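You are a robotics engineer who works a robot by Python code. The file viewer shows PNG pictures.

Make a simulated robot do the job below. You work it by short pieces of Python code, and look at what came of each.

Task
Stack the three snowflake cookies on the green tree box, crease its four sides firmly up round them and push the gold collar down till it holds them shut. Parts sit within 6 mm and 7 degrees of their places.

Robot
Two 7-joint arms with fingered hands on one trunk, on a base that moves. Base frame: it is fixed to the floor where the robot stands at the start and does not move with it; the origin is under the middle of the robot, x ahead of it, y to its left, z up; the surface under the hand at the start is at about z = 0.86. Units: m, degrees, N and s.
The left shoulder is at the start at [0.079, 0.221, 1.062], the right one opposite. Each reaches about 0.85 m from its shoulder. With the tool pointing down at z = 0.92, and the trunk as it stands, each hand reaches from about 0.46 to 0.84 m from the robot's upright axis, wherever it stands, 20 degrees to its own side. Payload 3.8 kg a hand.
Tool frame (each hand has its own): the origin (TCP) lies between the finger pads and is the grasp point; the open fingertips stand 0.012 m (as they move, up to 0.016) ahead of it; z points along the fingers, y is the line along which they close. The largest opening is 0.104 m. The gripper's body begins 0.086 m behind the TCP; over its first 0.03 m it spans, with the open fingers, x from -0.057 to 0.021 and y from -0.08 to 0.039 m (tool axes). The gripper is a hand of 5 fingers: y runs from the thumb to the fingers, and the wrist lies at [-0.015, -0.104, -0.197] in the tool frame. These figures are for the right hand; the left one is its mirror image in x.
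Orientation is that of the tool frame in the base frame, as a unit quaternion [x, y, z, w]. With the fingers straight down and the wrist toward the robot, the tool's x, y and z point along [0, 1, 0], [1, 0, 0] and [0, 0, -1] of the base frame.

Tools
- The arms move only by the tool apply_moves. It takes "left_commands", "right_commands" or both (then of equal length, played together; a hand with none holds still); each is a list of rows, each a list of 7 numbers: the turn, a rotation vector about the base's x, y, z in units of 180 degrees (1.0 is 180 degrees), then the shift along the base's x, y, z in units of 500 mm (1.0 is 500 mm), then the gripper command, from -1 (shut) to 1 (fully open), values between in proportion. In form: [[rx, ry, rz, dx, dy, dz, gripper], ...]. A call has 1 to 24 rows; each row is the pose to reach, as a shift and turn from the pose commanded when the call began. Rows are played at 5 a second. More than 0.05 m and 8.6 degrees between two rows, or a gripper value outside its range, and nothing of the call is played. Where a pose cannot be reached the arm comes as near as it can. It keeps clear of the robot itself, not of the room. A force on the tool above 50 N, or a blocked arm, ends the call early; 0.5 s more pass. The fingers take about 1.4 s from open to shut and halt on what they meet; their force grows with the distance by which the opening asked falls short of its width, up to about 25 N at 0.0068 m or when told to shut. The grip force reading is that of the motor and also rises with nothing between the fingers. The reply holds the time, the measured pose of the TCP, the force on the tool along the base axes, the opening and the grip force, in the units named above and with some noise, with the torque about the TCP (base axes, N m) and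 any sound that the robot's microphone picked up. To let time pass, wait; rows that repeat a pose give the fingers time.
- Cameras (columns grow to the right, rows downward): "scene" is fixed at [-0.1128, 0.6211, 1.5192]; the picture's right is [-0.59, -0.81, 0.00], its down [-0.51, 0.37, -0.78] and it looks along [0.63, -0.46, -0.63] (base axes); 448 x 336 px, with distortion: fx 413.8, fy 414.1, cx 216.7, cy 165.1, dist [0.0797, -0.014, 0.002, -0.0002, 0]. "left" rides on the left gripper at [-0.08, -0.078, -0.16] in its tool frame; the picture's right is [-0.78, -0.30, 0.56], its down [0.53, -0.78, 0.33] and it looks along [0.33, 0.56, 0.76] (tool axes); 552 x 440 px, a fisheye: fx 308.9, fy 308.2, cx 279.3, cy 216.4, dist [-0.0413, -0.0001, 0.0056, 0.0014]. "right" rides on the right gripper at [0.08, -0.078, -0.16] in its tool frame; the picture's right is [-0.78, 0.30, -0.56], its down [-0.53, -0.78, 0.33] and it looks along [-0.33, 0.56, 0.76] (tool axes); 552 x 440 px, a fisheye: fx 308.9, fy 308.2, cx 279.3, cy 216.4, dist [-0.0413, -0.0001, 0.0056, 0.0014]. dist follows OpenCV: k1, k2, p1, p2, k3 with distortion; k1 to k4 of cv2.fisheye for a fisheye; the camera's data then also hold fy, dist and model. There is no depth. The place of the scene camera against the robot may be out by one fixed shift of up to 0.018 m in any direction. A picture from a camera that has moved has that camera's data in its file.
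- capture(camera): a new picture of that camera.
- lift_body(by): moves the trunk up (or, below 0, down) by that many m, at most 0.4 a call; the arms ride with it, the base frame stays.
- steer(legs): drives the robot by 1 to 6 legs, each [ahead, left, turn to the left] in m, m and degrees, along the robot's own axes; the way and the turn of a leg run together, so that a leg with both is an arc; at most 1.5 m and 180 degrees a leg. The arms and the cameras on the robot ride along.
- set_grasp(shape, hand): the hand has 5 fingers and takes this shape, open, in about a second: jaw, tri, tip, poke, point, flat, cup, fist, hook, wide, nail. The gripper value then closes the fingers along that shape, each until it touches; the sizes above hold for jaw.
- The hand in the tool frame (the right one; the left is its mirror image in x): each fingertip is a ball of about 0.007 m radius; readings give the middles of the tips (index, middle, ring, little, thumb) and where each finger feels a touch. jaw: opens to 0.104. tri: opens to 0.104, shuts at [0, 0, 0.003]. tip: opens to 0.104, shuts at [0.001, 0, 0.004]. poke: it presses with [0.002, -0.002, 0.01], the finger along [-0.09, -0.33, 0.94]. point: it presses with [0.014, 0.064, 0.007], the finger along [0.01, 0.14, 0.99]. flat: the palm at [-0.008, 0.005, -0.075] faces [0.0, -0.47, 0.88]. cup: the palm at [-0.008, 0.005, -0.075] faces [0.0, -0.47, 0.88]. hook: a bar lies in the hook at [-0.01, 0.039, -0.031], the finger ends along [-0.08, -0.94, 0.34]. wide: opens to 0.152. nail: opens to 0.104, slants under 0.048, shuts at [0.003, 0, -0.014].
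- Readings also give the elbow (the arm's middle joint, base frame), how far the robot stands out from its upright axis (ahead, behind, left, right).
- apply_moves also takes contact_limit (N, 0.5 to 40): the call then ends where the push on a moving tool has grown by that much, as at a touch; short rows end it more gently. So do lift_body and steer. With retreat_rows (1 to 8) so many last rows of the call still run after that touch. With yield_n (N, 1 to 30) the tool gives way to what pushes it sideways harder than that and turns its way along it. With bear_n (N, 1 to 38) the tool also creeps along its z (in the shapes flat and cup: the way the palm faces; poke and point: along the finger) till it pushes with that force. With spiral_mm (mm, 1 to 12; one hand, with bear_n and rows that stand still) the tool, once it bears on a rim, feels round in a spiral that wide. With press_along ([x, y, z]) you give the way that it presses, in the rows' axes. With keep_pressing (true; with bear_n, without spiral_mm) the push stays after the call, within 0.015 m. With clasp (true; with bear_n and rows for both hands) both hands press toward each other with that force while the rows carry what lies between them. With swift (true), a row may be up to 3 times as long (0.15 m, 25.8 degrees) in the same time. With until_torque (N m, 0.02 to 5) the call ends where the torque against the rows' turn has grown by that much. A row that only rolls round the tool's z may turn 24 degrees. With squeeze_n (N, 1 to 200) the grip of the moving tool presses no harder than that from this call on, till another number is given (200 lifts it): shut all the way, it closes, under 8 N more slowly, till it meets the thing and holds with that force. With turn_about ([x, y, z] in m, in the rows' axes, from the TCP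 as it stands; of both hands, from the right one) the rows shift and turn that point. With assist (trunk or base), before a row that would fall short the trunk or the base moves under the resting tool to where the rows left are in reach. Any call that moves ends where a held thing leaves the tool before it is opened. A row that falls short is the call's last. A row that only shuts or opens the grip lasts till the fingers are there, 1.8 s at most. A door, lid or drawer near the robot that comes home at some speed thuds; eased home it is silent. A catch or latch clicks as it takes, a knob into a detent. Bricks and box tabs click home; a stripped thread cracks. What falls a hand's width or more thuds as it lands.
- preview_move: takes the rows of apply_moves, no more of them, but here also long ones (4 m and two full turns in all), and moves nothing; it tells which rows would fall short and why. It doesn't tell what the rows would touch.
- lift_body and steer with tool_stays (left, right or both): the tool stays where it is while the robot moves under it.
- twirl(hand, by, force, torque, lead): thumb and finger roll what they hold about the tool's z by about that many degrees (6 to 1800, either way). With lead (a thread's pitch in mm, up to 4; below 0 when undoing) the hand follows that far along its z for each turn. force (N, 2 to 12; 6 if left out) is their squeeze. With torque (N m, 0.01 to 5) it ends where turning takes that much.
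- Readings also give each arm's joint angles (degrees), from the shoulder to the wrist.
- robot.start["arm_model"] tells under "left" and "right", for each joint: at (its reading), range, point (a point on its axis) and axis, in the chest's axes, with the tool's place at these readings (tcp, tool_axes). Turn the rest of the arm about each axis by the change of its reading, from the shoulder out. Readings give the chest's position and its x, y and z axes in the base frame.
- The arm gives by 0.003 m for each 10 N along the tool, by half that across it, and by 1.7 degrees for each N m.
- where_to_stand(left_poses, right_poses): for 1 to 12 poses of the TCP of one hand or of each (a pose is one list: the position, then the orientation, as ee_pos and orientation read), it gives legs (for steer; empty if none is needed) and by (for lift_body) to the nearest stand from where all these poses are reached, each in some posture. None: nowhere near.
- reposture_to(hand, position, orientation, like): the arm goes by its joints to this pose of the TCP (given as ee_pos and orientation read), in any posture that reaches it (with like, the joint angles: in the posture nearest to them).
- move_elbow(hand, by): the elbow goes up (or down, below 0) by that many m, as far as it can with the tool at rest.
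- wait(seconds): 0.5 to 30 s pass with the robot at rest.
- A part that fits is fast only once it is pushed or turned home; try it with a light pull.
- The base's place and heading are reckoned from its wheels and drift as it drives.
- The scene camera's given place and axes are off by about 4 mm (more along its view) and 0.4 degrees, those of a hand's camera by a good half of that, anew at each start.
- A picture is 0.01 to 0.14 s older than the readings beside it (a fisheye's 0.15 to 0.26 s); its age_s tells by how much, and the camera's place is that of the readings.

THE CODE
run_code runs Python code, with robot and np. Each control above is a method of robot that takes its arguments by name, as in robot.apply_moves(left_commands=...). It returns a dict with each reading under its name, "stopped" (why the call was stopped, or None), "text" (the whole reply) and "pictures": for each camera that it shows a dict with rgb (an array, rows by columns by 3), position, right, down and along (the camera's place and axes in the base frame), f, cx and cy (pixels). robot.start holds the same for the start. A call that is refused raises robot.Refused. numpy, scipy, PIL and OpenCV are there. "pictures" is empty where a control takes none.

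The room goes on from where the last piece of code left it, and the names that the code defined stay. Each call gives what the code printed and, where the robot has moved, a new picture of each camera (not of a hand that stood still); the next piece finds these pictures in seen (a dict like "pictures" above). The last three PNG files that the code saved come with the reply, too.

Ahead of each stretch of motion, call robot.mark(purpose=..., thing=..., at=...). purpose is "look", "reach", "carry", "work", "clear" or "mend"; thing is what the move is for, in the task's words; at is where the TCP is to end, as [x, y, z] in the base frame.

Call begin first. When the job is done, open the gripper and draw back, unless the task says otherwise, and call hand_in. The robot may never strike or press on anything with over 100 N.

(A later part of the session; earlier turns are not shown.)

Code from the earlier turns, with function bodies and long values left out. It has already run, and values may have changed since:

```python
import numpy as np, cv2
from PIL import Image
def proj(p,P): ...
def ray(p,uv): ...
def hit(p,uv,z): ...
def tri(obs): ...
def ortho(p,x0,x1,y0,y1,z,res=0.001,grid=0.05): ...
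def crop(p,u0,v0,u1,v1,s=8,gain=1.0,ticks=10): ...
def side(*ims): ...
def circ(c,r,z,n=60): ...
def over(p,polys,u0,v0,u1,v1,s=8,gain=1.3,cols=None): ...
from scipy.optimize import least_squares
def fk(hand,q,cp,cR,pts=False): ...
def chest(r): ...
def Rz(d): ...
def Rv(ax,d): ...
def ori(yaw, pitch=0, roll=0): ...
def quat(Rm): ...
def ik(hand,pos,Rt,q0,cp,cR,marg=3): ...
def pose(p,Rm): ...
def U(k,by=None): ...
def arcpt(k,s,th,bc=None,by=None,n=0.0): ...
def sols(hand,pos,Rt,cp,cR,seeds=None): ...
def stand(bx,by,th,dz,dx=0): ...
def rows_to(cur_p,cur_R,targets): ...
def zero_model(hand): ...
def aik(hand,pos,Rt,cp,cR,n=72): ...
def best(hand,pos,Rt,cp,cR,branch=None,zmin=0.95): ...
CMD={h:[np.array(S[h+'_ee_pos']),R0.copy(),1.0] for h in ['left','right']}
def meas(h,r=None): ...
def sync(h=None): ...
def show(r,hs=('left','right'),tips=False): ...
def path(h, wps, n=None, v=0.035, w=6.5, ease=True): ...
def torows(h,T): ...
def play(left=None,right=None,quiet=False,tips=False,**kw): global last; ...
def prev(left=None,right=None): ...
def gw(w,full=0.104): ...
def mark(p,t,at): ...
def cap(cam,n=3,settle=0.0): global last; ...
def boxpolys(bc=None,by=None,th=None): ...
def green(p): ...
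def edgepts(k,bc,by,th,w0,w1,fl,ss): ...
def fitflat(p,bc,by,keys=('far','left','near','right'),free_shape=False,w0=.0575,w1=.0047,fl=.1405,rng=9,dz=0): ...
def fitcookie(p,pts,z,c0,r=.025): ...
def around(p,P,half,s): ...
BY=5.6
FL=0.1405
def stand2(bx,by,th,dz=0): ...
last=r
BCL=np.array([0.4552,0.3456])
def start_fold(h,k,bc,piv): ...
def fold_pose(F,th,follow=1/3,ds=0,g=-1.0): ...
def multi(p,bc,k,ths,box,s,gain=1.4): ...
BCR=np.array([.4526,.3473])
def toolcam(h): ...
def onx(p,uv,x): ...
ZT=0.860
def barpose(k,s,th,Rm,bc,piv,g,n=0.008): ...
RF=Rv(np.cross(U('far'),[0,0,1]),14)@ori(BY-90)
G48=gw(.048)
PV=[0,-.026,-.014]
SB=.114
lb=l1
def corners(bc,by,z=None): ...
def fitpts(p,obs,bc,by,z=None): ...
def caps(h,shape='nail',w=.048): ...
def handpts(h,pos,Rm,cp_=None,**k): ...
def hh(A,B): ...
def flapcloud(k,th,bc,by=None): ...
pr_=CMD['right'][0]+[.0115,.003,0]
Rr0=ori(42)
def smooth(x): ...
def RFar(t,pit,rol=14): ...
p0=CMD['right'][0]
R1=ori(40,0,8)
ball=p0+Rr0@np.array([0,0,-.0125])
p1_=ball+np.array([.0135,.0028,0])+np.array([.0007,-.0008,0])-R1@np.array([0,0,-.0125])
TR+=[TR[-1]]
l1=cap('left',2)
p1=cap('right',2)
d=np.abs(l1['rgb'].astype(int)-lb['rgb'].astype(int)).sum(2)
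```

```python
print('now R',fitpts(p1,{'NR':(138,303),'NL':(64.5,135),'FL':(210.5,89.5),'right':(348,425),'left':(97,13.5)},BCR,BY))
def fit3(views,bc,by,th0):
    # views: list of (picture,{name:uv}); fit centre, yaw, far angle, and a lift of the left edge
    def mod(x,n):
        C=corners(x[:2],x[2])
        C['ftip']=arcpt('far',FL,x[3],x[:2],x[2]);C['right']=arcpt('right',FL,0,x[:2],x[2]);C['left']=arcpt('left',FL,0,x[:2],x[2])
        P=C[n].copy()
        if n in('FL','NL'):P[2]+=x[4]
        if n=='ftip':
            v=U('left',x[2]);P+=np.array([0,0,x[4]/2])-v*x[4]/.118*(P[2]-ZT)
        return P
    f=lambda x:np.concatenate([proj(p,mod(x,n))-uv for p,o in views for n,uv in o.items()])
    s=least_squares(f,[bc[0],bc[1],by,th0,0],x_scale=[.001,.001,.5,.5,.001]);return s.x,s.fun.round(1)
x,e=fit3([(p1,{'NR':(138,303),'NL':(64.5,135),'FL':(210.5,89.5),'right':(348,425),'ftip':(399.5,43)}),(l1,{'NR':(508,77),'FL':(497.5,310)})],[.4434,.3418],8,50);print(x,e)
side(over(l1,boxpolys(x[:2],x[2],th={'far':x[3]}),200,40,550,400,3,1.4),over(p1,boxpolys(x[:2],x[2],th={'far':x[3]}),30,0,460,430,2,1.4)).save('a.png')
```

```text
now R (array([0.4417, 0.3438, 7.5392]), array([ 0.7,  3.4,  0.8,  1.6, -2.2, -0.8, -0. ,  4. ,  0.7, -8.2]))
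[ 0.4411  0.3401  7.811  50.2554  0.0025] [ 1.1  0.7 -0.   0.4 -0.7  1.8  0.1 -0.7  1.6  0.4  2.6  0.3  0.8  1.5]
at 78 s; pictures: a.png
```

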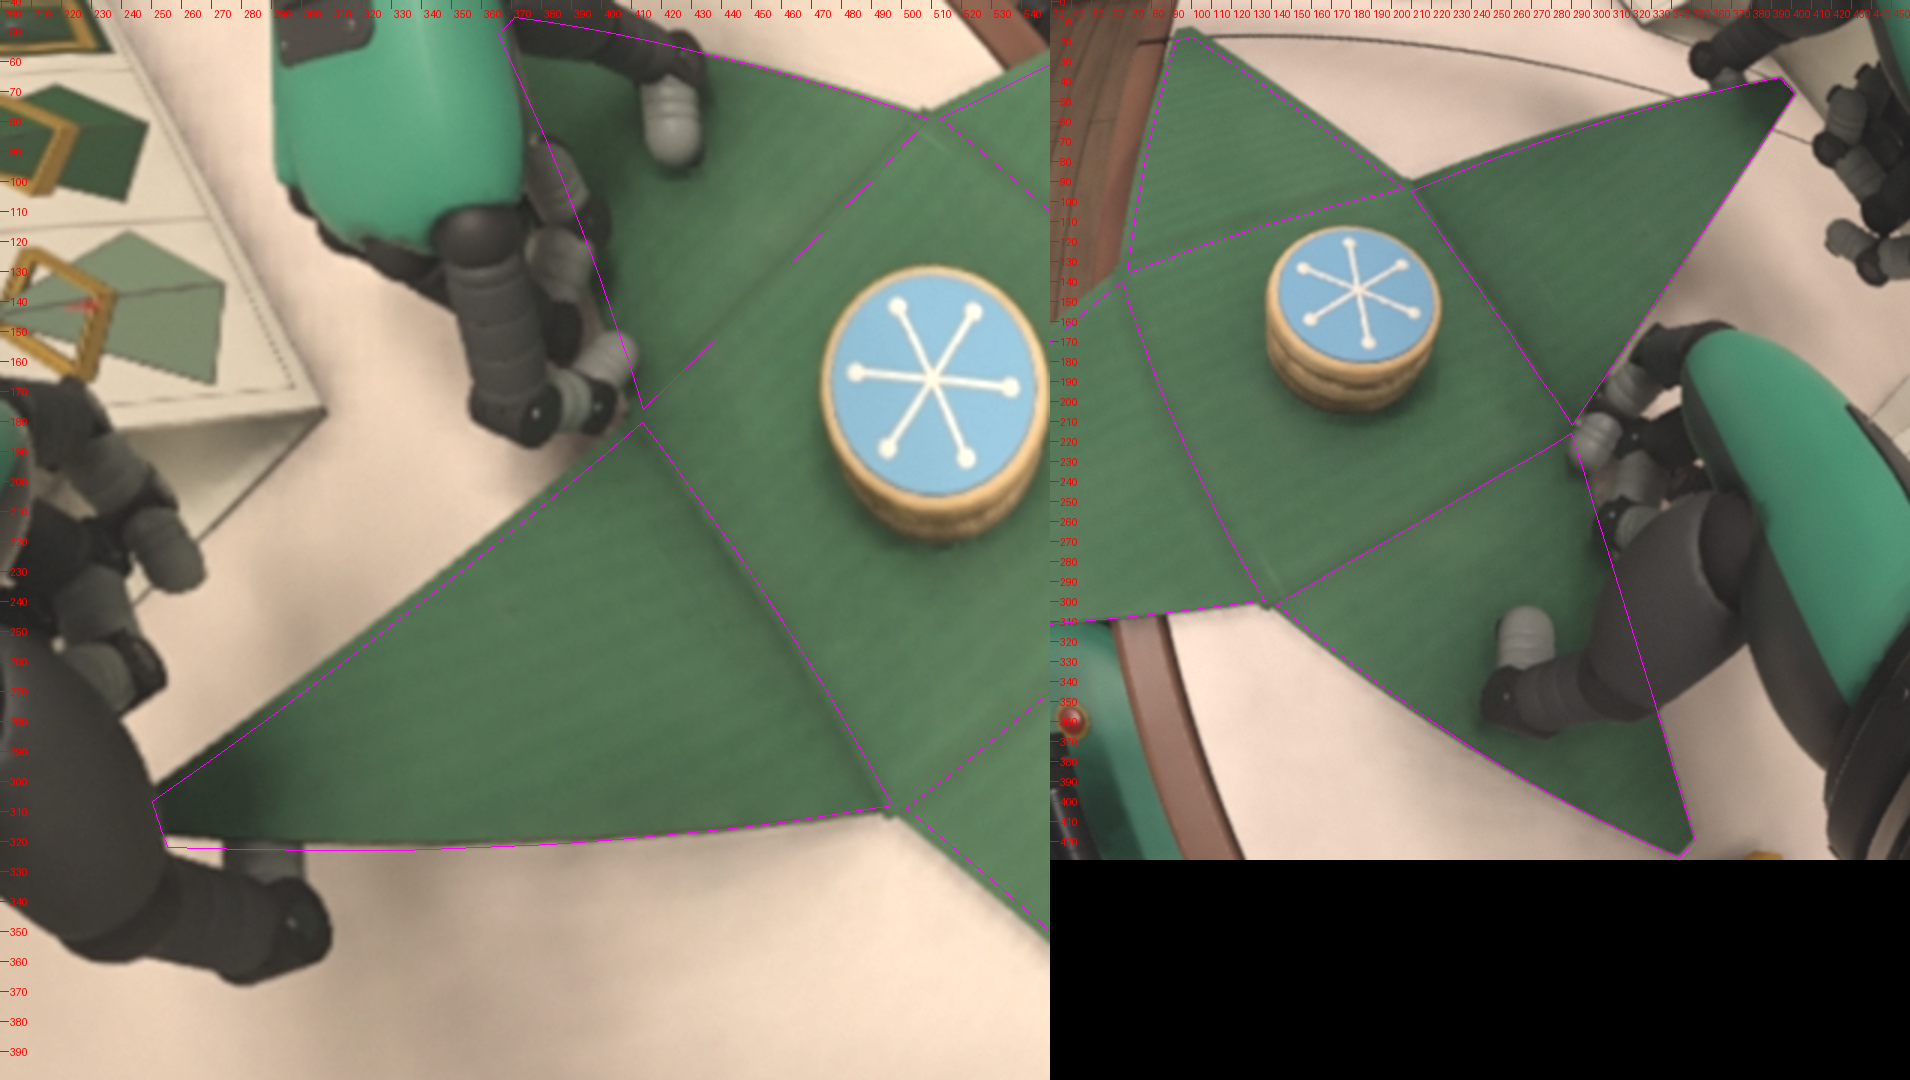

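```python
BCN=np.array([.4425,.3405]);BY=7.8
mark('work','far side of the tree box',[.43,.32,.95])
r=play(right=[(CMD['right'][0],CMD['right'][1],gw(.05))]*3,bear_n=7,press_along=[0,0,-1],keep_pressing=True)
def RFar(t,pit=24):return Rv(np.cross(U('far',5.6),[0,0,1]),14)@ori(5.6-90,pit*smooth((t-70)/48))
def farpose(t,s=.113):return barpose('far',s,t,RFar(t),BCN,PV,G48)
print(CMD['left'][0],farpose(51,.121)[0])
TL=[farpose(t,s) for t,s in [(54,.120),(60,.119),(67,.118),(74,.117),(81,.116),(88,.115),(95,.114),(101,.113),(105,.113)]]
prev(left=TL+[farpose(t) for t in (112,120,128,135)])
r=play(left=TL,tips=True)
l1=cap('left',2);p1=cap('right',2)
side(over(l1,boxpolys(BCN,th={'far':105}),200,40,550,440,2,1.4),over(p1,boxpolys(BCN,th={'far':105}),0,0,460,430,2,1.4)).save('a.png')
```

```text
t 79.4 stopped None
right pos [0.4748 0.2577 0.857 ] err [0. 0. 0.] rot [-0.2  0.4  0.2] F [-1.5, -0.6, 6.8] w 0.0492 gf 0.1 q [74.7, 12.4, -97.2, 87.4, -124.0, 43.4, -141.2] el [0.2802, -0.1277, 1.1244]
    left_mean force: [0.34, 0.49, -0.18] | left_touch: [-, -, -, -, [-0.0053, -0.0374, -0.0219]] | right_mean force: [-1.47, -0.42, 5.94] | right_still pressing with: 7 | right_touch: [-, -, -, -, [-0.003, -0.0285, -0.0052]] | right joints allow a turn about the tool's z of: [100.0, -10.0]
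[0.5914 0.3328 0.9362] [0.5885 0.3341 0.9364]
every row is in reach
left fingertips at the last pose, as now bent (base frame): [[0.425, 0.285, 0.967], [0.427, 0.33, 0.986], [0.44, 0.338, 0.995], [0.449, 0.343, 1.004], [0.426, 0.343, 0.943]]
t 82.2 stopped None
left pos [0.4848 0.3173 0.9679] err [ 1.3  0.7 -0. ] rot [ 0.3 -0.3 -0. ] F [-0.2, 0.5, 0.9] w 0.0478 gf 0.1 q [2.2, 56.2, -0.2, 115.7, 99.9, -61.2, -67.4] el [0.1561, 0.625, 1.0605]
   tips [[-0.0008, 0.0304, -0.014], [0.0085, -0.0026, -0.047], [0.025, -0.0073, -0.0549], [0.0361, -0.0078, -0.0624], [-0.0013, -0.0323, -0.0142]]
    left_touch: [-, -, -, -, [-0.0083, -0.0325, -0.0143]] | right_still pressing with: 7 | right_touch: [-, -, -, -, [-0.0025, -0.0284, -0.0044]] | left joints allow a turn about the tool's z of: [150.0, -160.0]
at 82 s; pictures: scene, left, a.png
```

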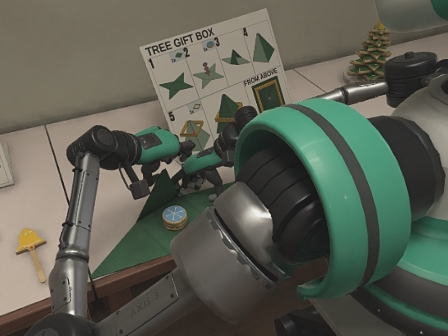

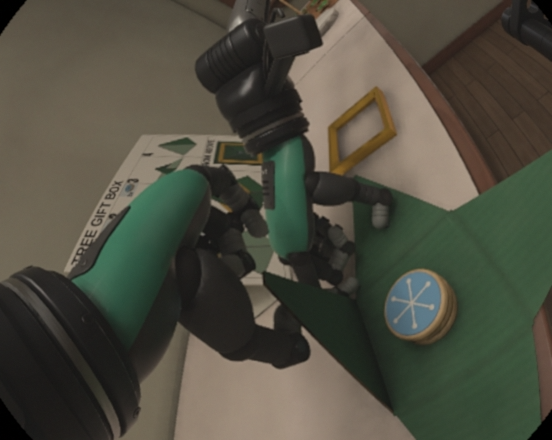

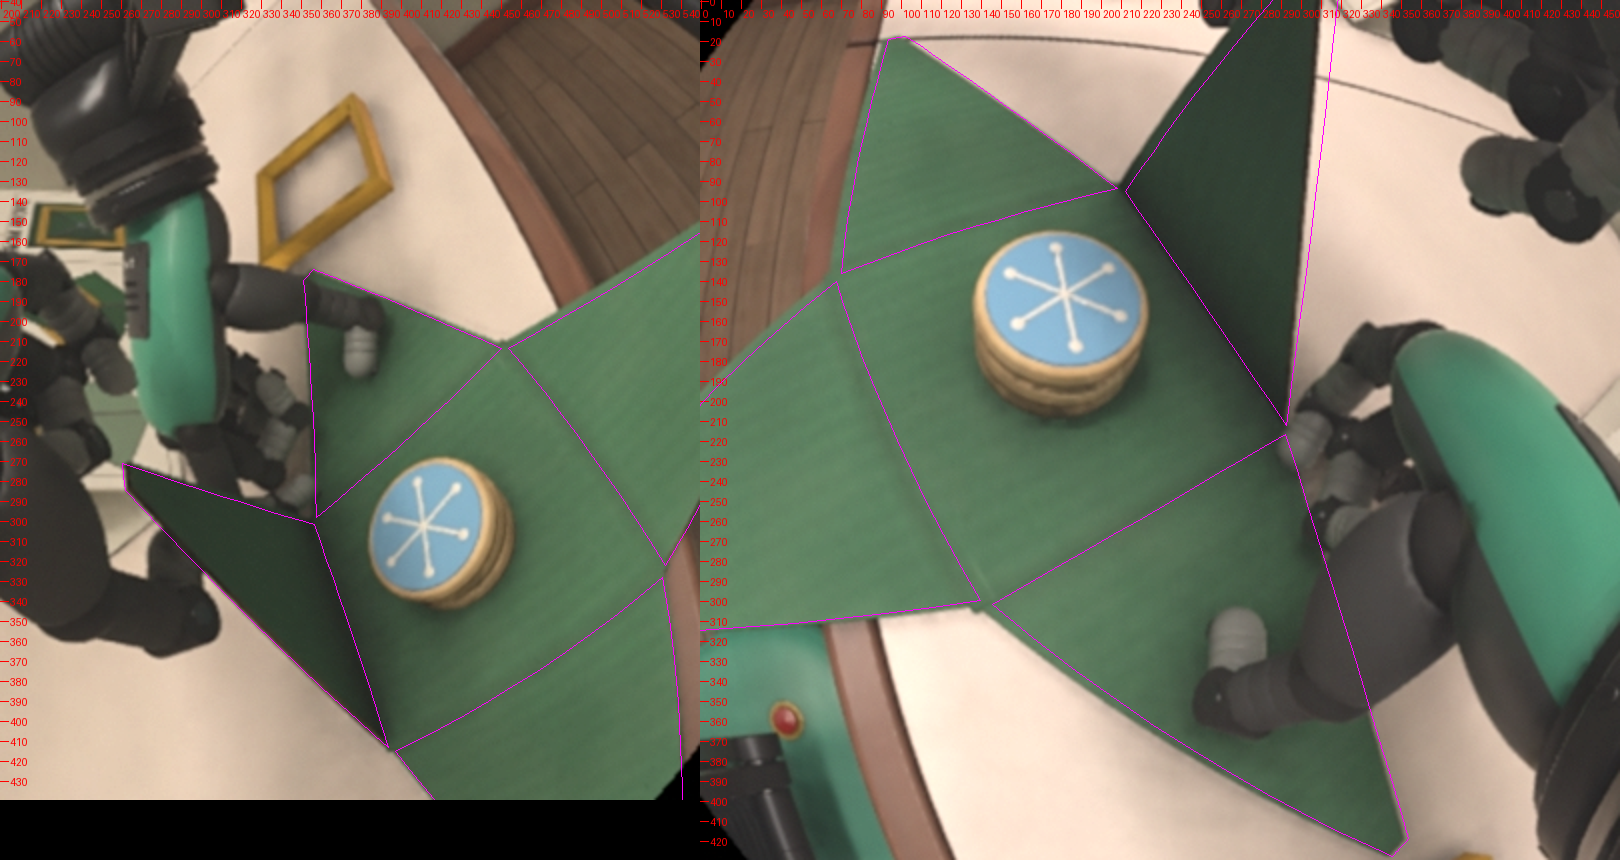

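```python
TL=[farpose(t) for t in (109,115,121,126,130,132.5,133.5,133.5)]
r=play(left=TL,tips=True)
l1=cap('left',2);p1=cap('right',2)
side(over(l1,boxpolys(BCN,th={'far':134}),200,120,500,440,3,1.6),over(p1,boxpolys(BCN,th={'far':134}),0,0,360,330,3,1.6)).save('a.png')
```

```text
t 84.0 stopped None
left pos [0.4316 0.3082 0.9447] err [-1.4 -1.3 -1.6] rot [ 0.4 -0.3  0.1] F [0.0, -0.3, 0.0] w 0.0478 gf 0.0 q [-14.9, 52.0, 9.6, 123.2, 101.3, -58.3, -73.1] el [0.1027, 0.6258, 1.0501]
   tips [[-0.0008, 0.0304, -0.014], [0.0085, -0.0026, -0.047], [0.025, -0.0073, -0.0549], [0.0361, -0.0078, -0.0624], [-0.0013, -0.0323, -0.0142]]
    left_touch: [-, -, -, -, [-0.007, -0.0359, -0.0088]] | right_still pressing with: 7 | right_touch: [-, -, -, -, [-0.0029, -0.0282, -0.005]] | left joints allow a turn about the tool's z of: [160.0, -70.0]
at 84 s; pictures: scene, left, a.png
```

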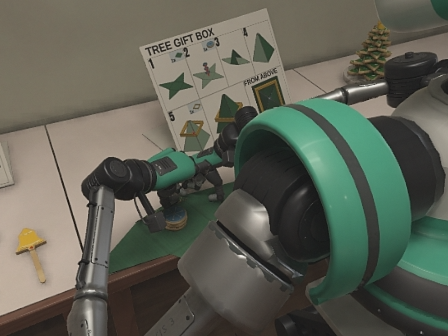

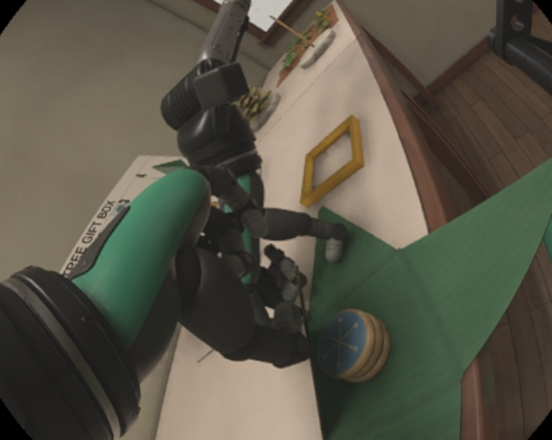

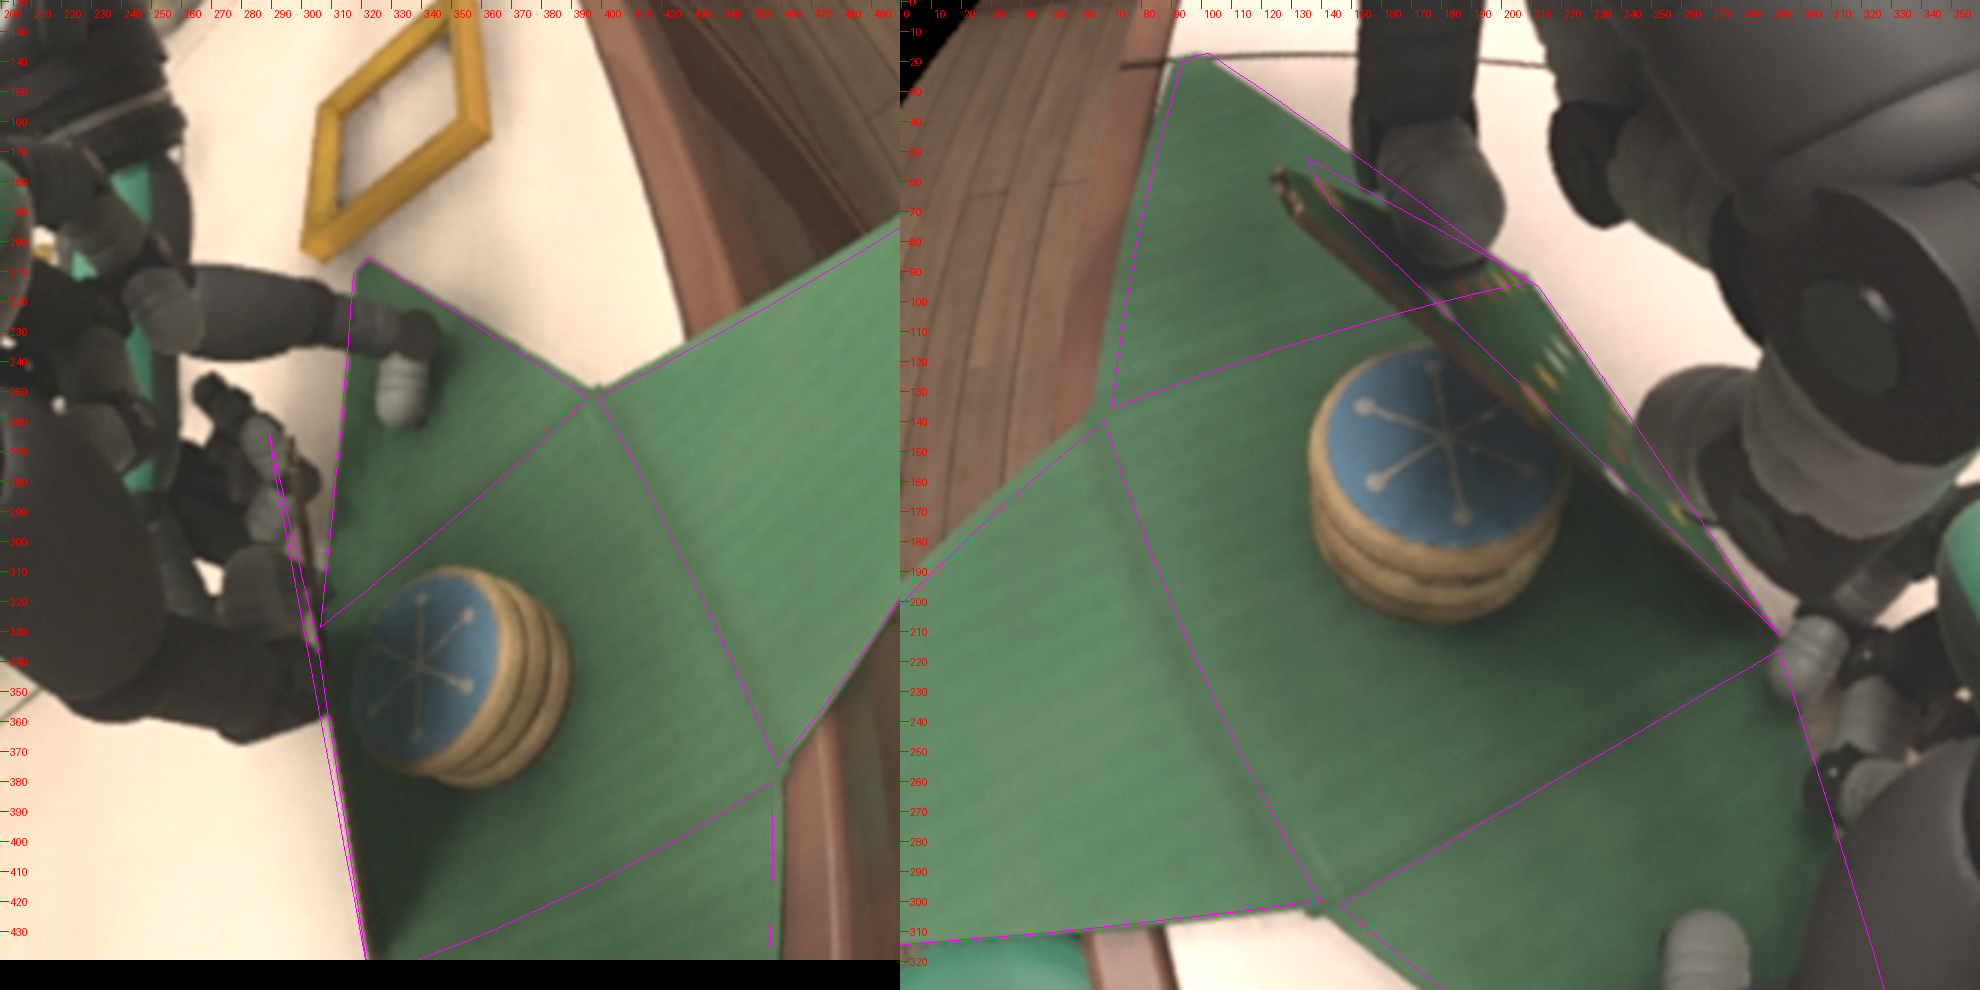

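```python
mark('clear','far side of the tree box',farpose(96,.118)[0])
TL=[barpose('far',s,t,RFar(133),BCN,PV,G48) for t,s in [(130,.113),(123,.113),(115,.114),(107,.115),(100,.117),(96,.118),(95,.118)]]
r=play(left=TL,tips=True)
l1=cap('left',2);p1=cap('right',2)
side(multi(l1,BCN,'far',[100,110,120],(200,120,500,440),3,1.6),multi(p1,BCN,'far',[100,110,120],(100,0,360,260),3,1.6)).save('a.png')
```

```text
t 85.8 stopped None
left pos [0.5007 0.3168 0.9762] err [-1.4 -2.1 -0.9] rot [ 0.4 -0.2  0.2] F [-0.4, 0.1, 1.0] w 0.0478 gf 0.1 q [6.2, 54.2, -0.9, 110.7, 104.6, -63.4, -71.4] el [0.1669, 0.6167, 1.0508]
   tips [[-0.0008, 0.0304, -0.014], [0.0085, -0.0026, -0.047], [0.025, -0.0073, -0.0549], [0.0361, -0.0078, -0.0624], [-0.0013, -0.0323, -0.0142]]
    right_still pressing with: 7 | right_touch: [-, -, -, -, [-0.0029, -0.0283, -0.0047]] | left joints allow a turn about the tool's z of: [140.0, -150.0]
at 86 s; pictures: scene, left, a.png
```

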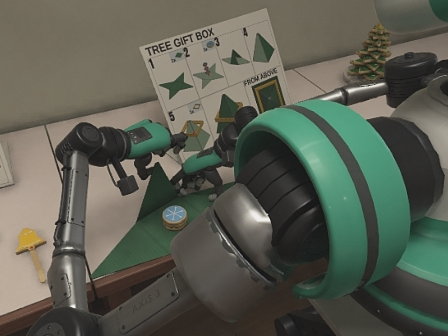

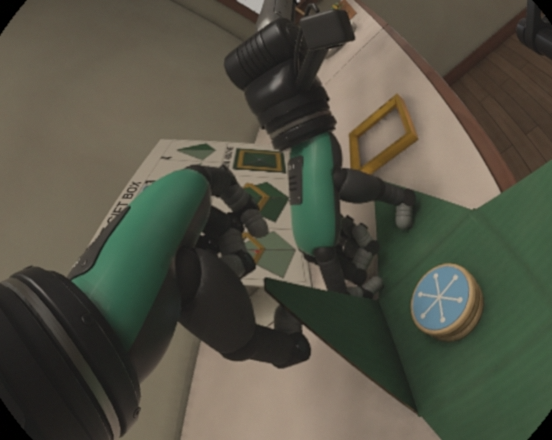

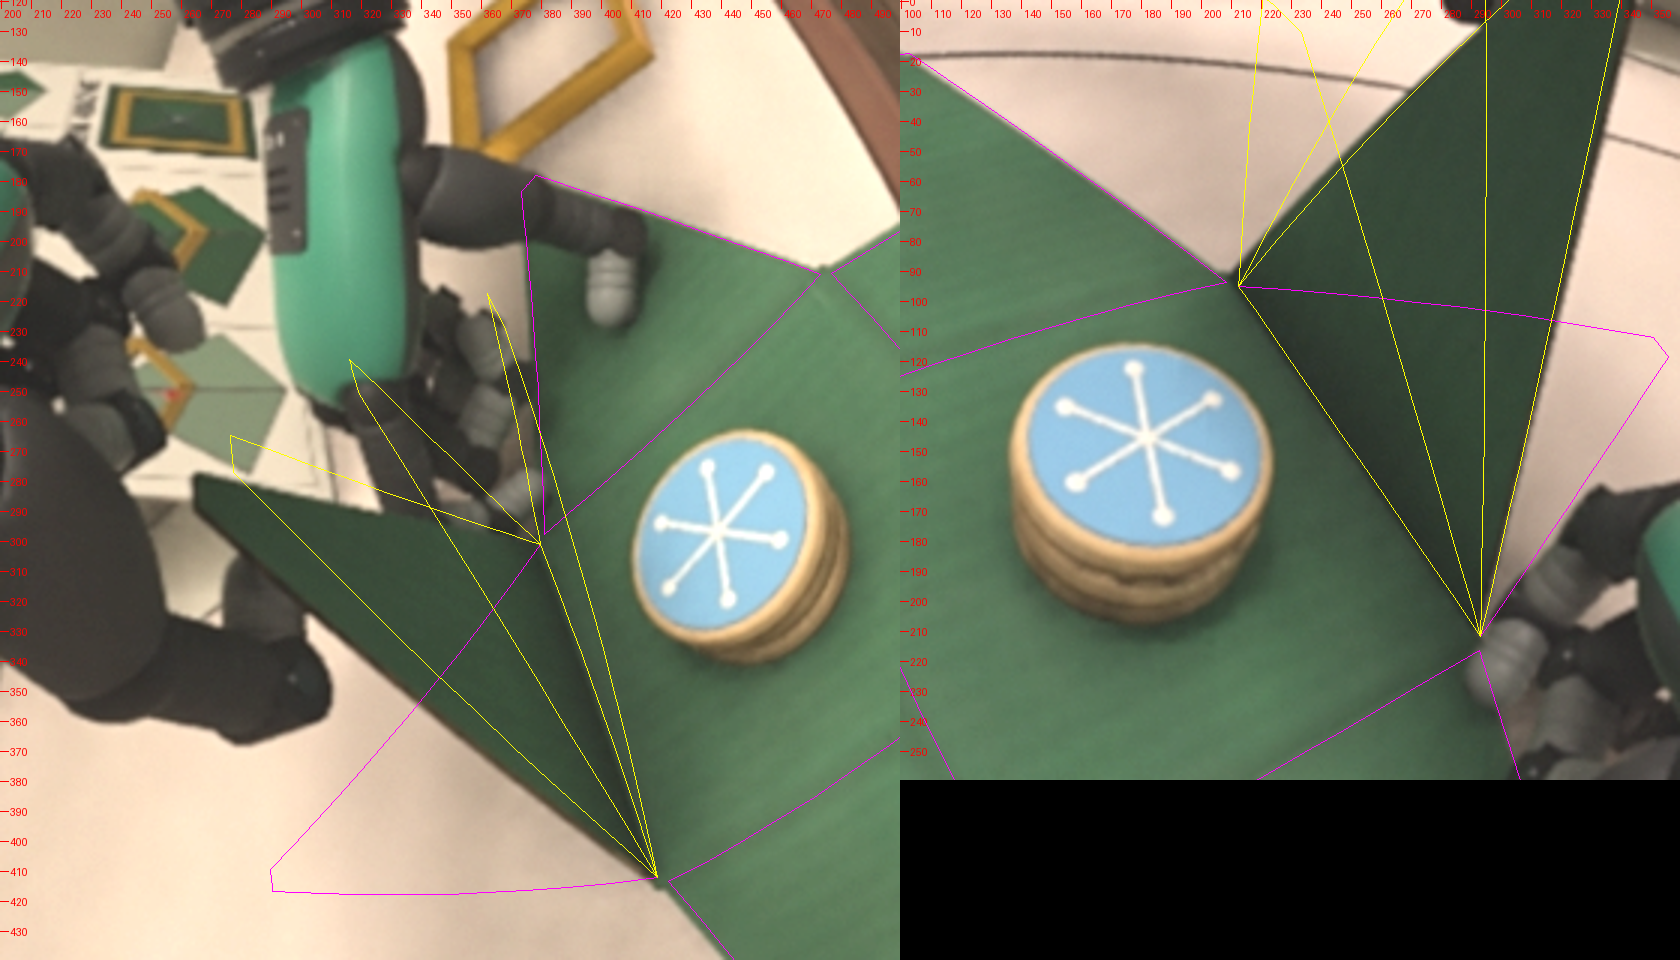

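```python
TL=[barpose('far',s,t,RFar(133),BCN,PV,G48) for t,s in [(91,.118),(86,.118),(84,.118),(84,.118)]]
r=play(left=TL)
l1=cap('left',2);p1=cap('right',2)
side(multi(l1,BCN,'far',[85,90,95,100],(230,200,500,440),4,1.6),multi(p1,BCN,'far',[85,90,95,100],(180,0,400,240),4,1.6)).save('a.png')
```

```text
t 86.9 stopped None
left pos [0.5235 0.3207 0.9739] err [-1.  -1.3 -1.5] rot [ 0.4 -0.2  0.2] F [-0.3, -0.2, 0.2] w 0.0478 gf 0.0 q [12.4, 52.6, -4.7, 105.3, 104.1, -65.3, -72.8] el [0.1875, 0.6079, 1.05]
    right_still pressing with: 7 | right_touch: [-, -, -, -, [-0.003, -0.0278, -0.0035]] | left joints allow a turn about the tool's z of: [140.0, -150.0]
at 87 s; pictures: scene, left, a.png
```

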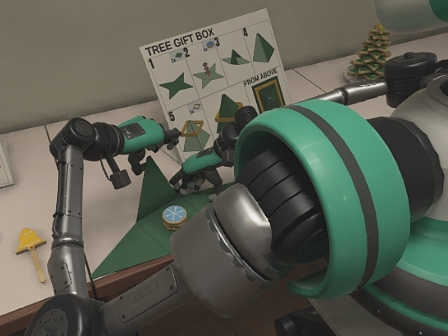

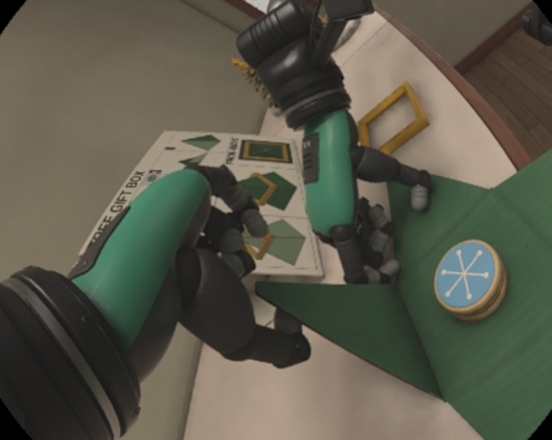

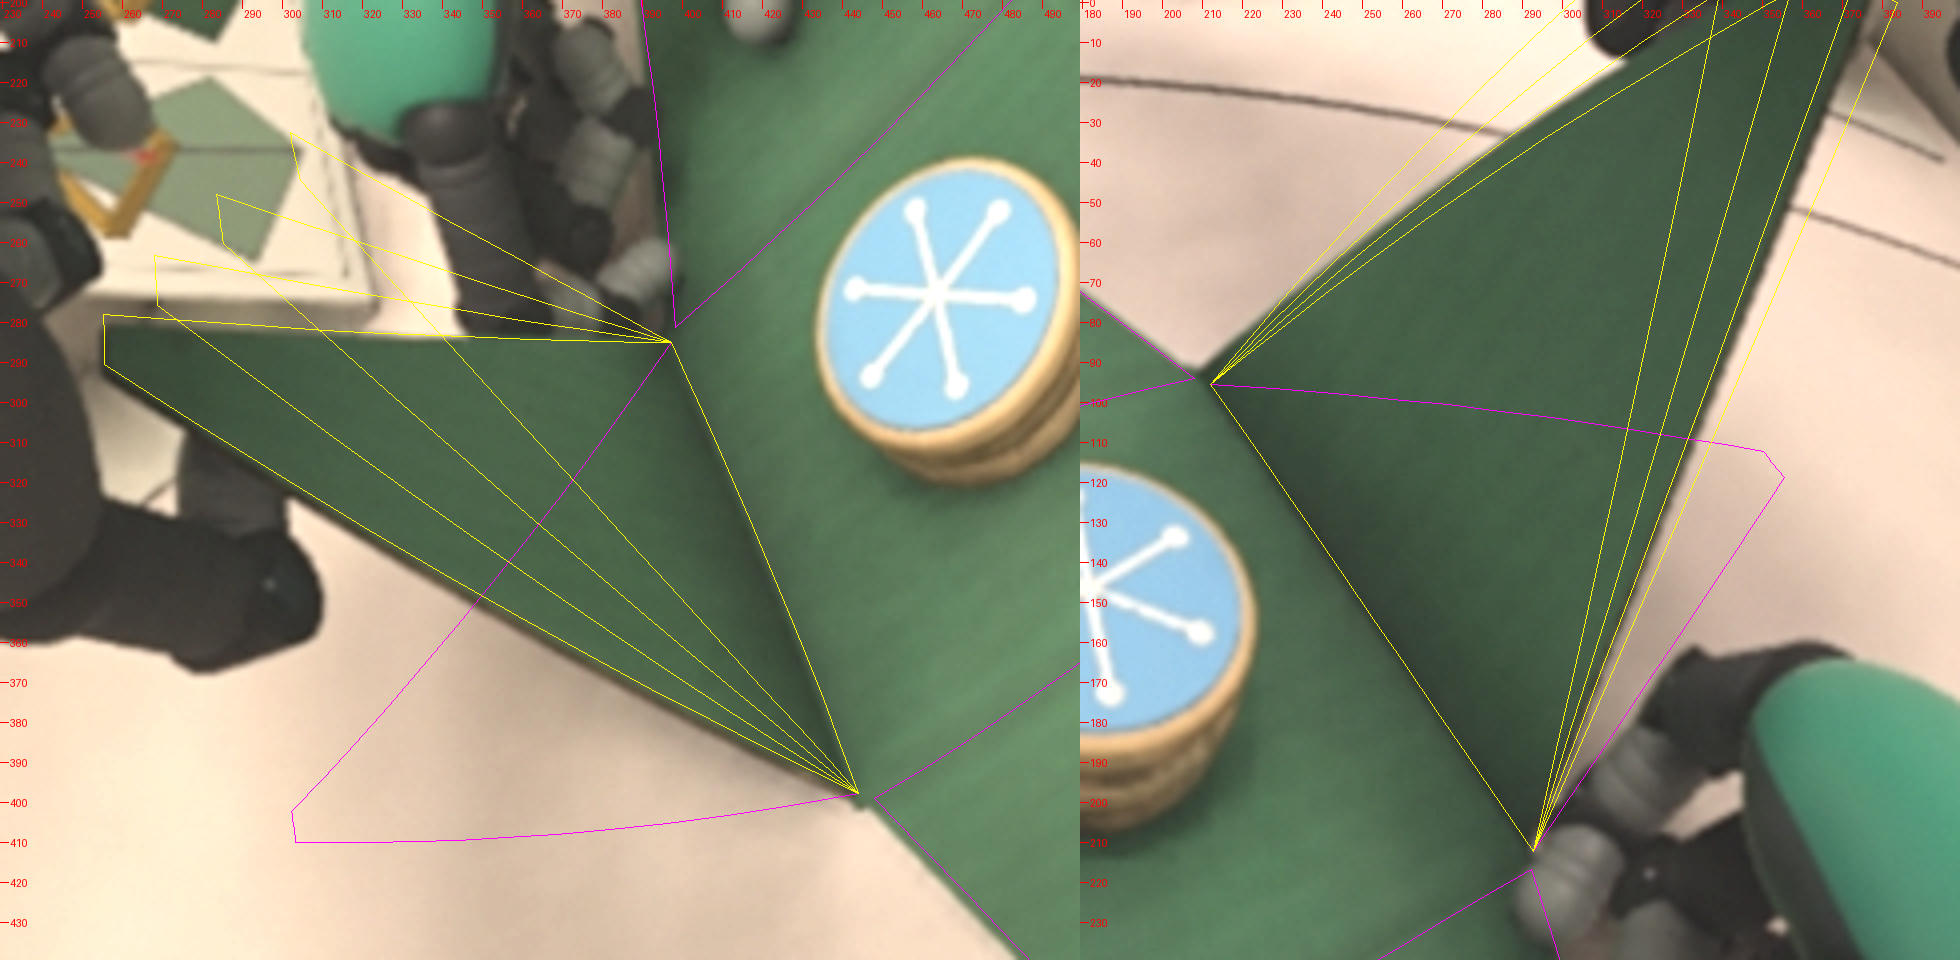

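```python
def RFar2(t):return RFar(70+48*np.clip((t-60)/25,0,1))
TL=[barpose('far',s,t,RFar2(t),BCN,PV,G48) for t,s in [(81,.117),(77,.116),(73,.115),(69,.114),(65,.113),(62,.113),(62,.113)]]
r=play(left=TL)
l1=cap('left',2);p1=cap('right',2)
side(multi(l1,BCN,'far',[60,70,80],(230,170,520,410),4,1.6),multi(p1,BCN,'far',[60,70,80],(190,0,430,240),3,1.6)).save('a.png')
```

```text
t 88.6 stopped None
left pos [0.5654 0.3299 0.9421] err [-1.  -1.1 -1.5] rot [ 0.4 -0.2 -0.2] F [0.6, 0.0, 0.1] w 0.0478 gf 0.0 q [32.5, 51.6, -24.2, 100.7, 79.6, -71.3, -56.4] el [0.2399, 0.5908, 1.0711]
    right_still pressing with: 7 | right_touch: [-, -, -, -, [-0.0028, -0.0285, -0.0053]] | left joints allow a turn about the tool's z of: [140.0, -180.0]
at 89 s; pictures: scene, left, a.png
```

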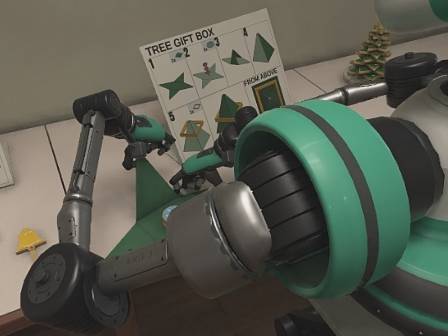

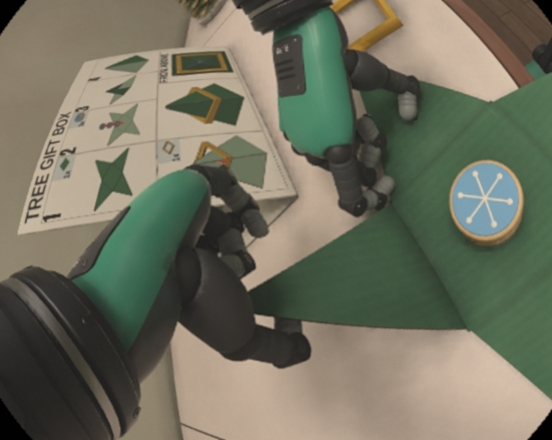

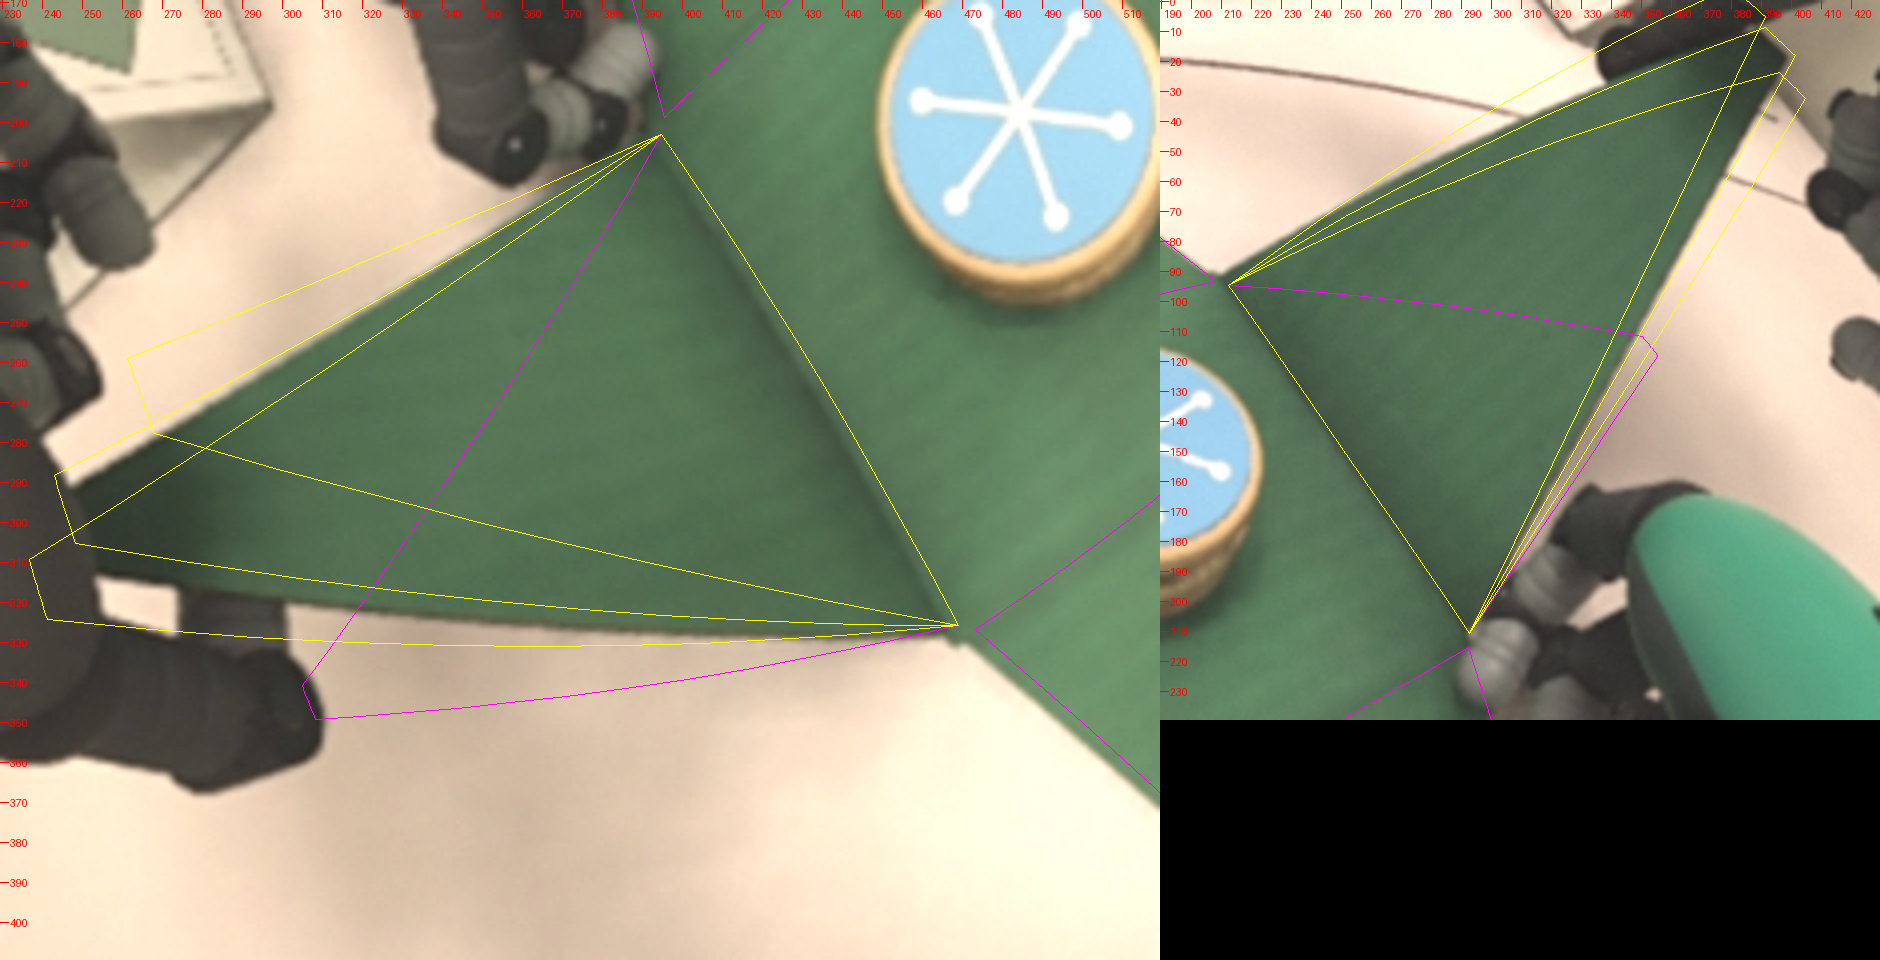

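```python
mark('work','far side of the tree box',farpose(133)[0])
def mf(r,h):return np.array(r[h+'_mean force'])
TL=[farpose(t) for t in (67,75,83,91,99,107,115,122,128,132,133.5)]
r=play(left=TL)
for i in range(3):
    r=robot.wait(seconds=2);last=r;print(r['t'],mf(r,'left'),mf(r,'right'),r.get('left_touch'),r['left_wrist_torque'])
l1=cap('left',2);p1=cap('right',2)
side(over(l1,boxpolys(BCN,th={'far':134}),200,120,500,440,3,1.6),over(p1,boxpolys(BCN,th={'far':134}),0,0,360,330,3,1.6)).save('a.png')
```

```text
t 91.1 stopped None
left pos [0.4312 0.3093 0.945 ] err [-1.8 -0.2 -1.3] rot [ 0.  -0.2  0.1] F [0.4, 0.0, 0.7] w 0.0478 gf 0.0 q [-16.3, 55.8, 9.1, 123.1, 104.7, -54.8, -74.5] el [0.103, 0.6345, 1.0657]
    left_touch: [-, -, -, -, [-0.0062, -0.0358, -0.0082]] | right_still pressing with: 7 | right_touch: [-, -, -, -, [-0.0031, -0.0282, -0.0039]] | left joints allow a turn about the tool's z of: [160.0, -70.0]
93.1 [0.35 0.21 0.56] [-0.32  0.31  6.98] [None, None, None, None, [-0.0063, -0.0364, -0.0076]] [0.02, 0.0, -0.02]
95.1 [0.43 0.05 0.02] [-0.7  -0.35  7.69] [None, None, None, None, [-0.0063, -0.0362, -0.0076]] [0.02, -0.01, 0.02]
97.1 [ 0.26 -0.06  0.17] [-0.33  0.17  6.42] [None, None, None, None, [-0.0068, -0.0357, -0.008]] [-0.03, -0.01, -0.01]
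at 97 s; pictures: scene, left, a.png
```

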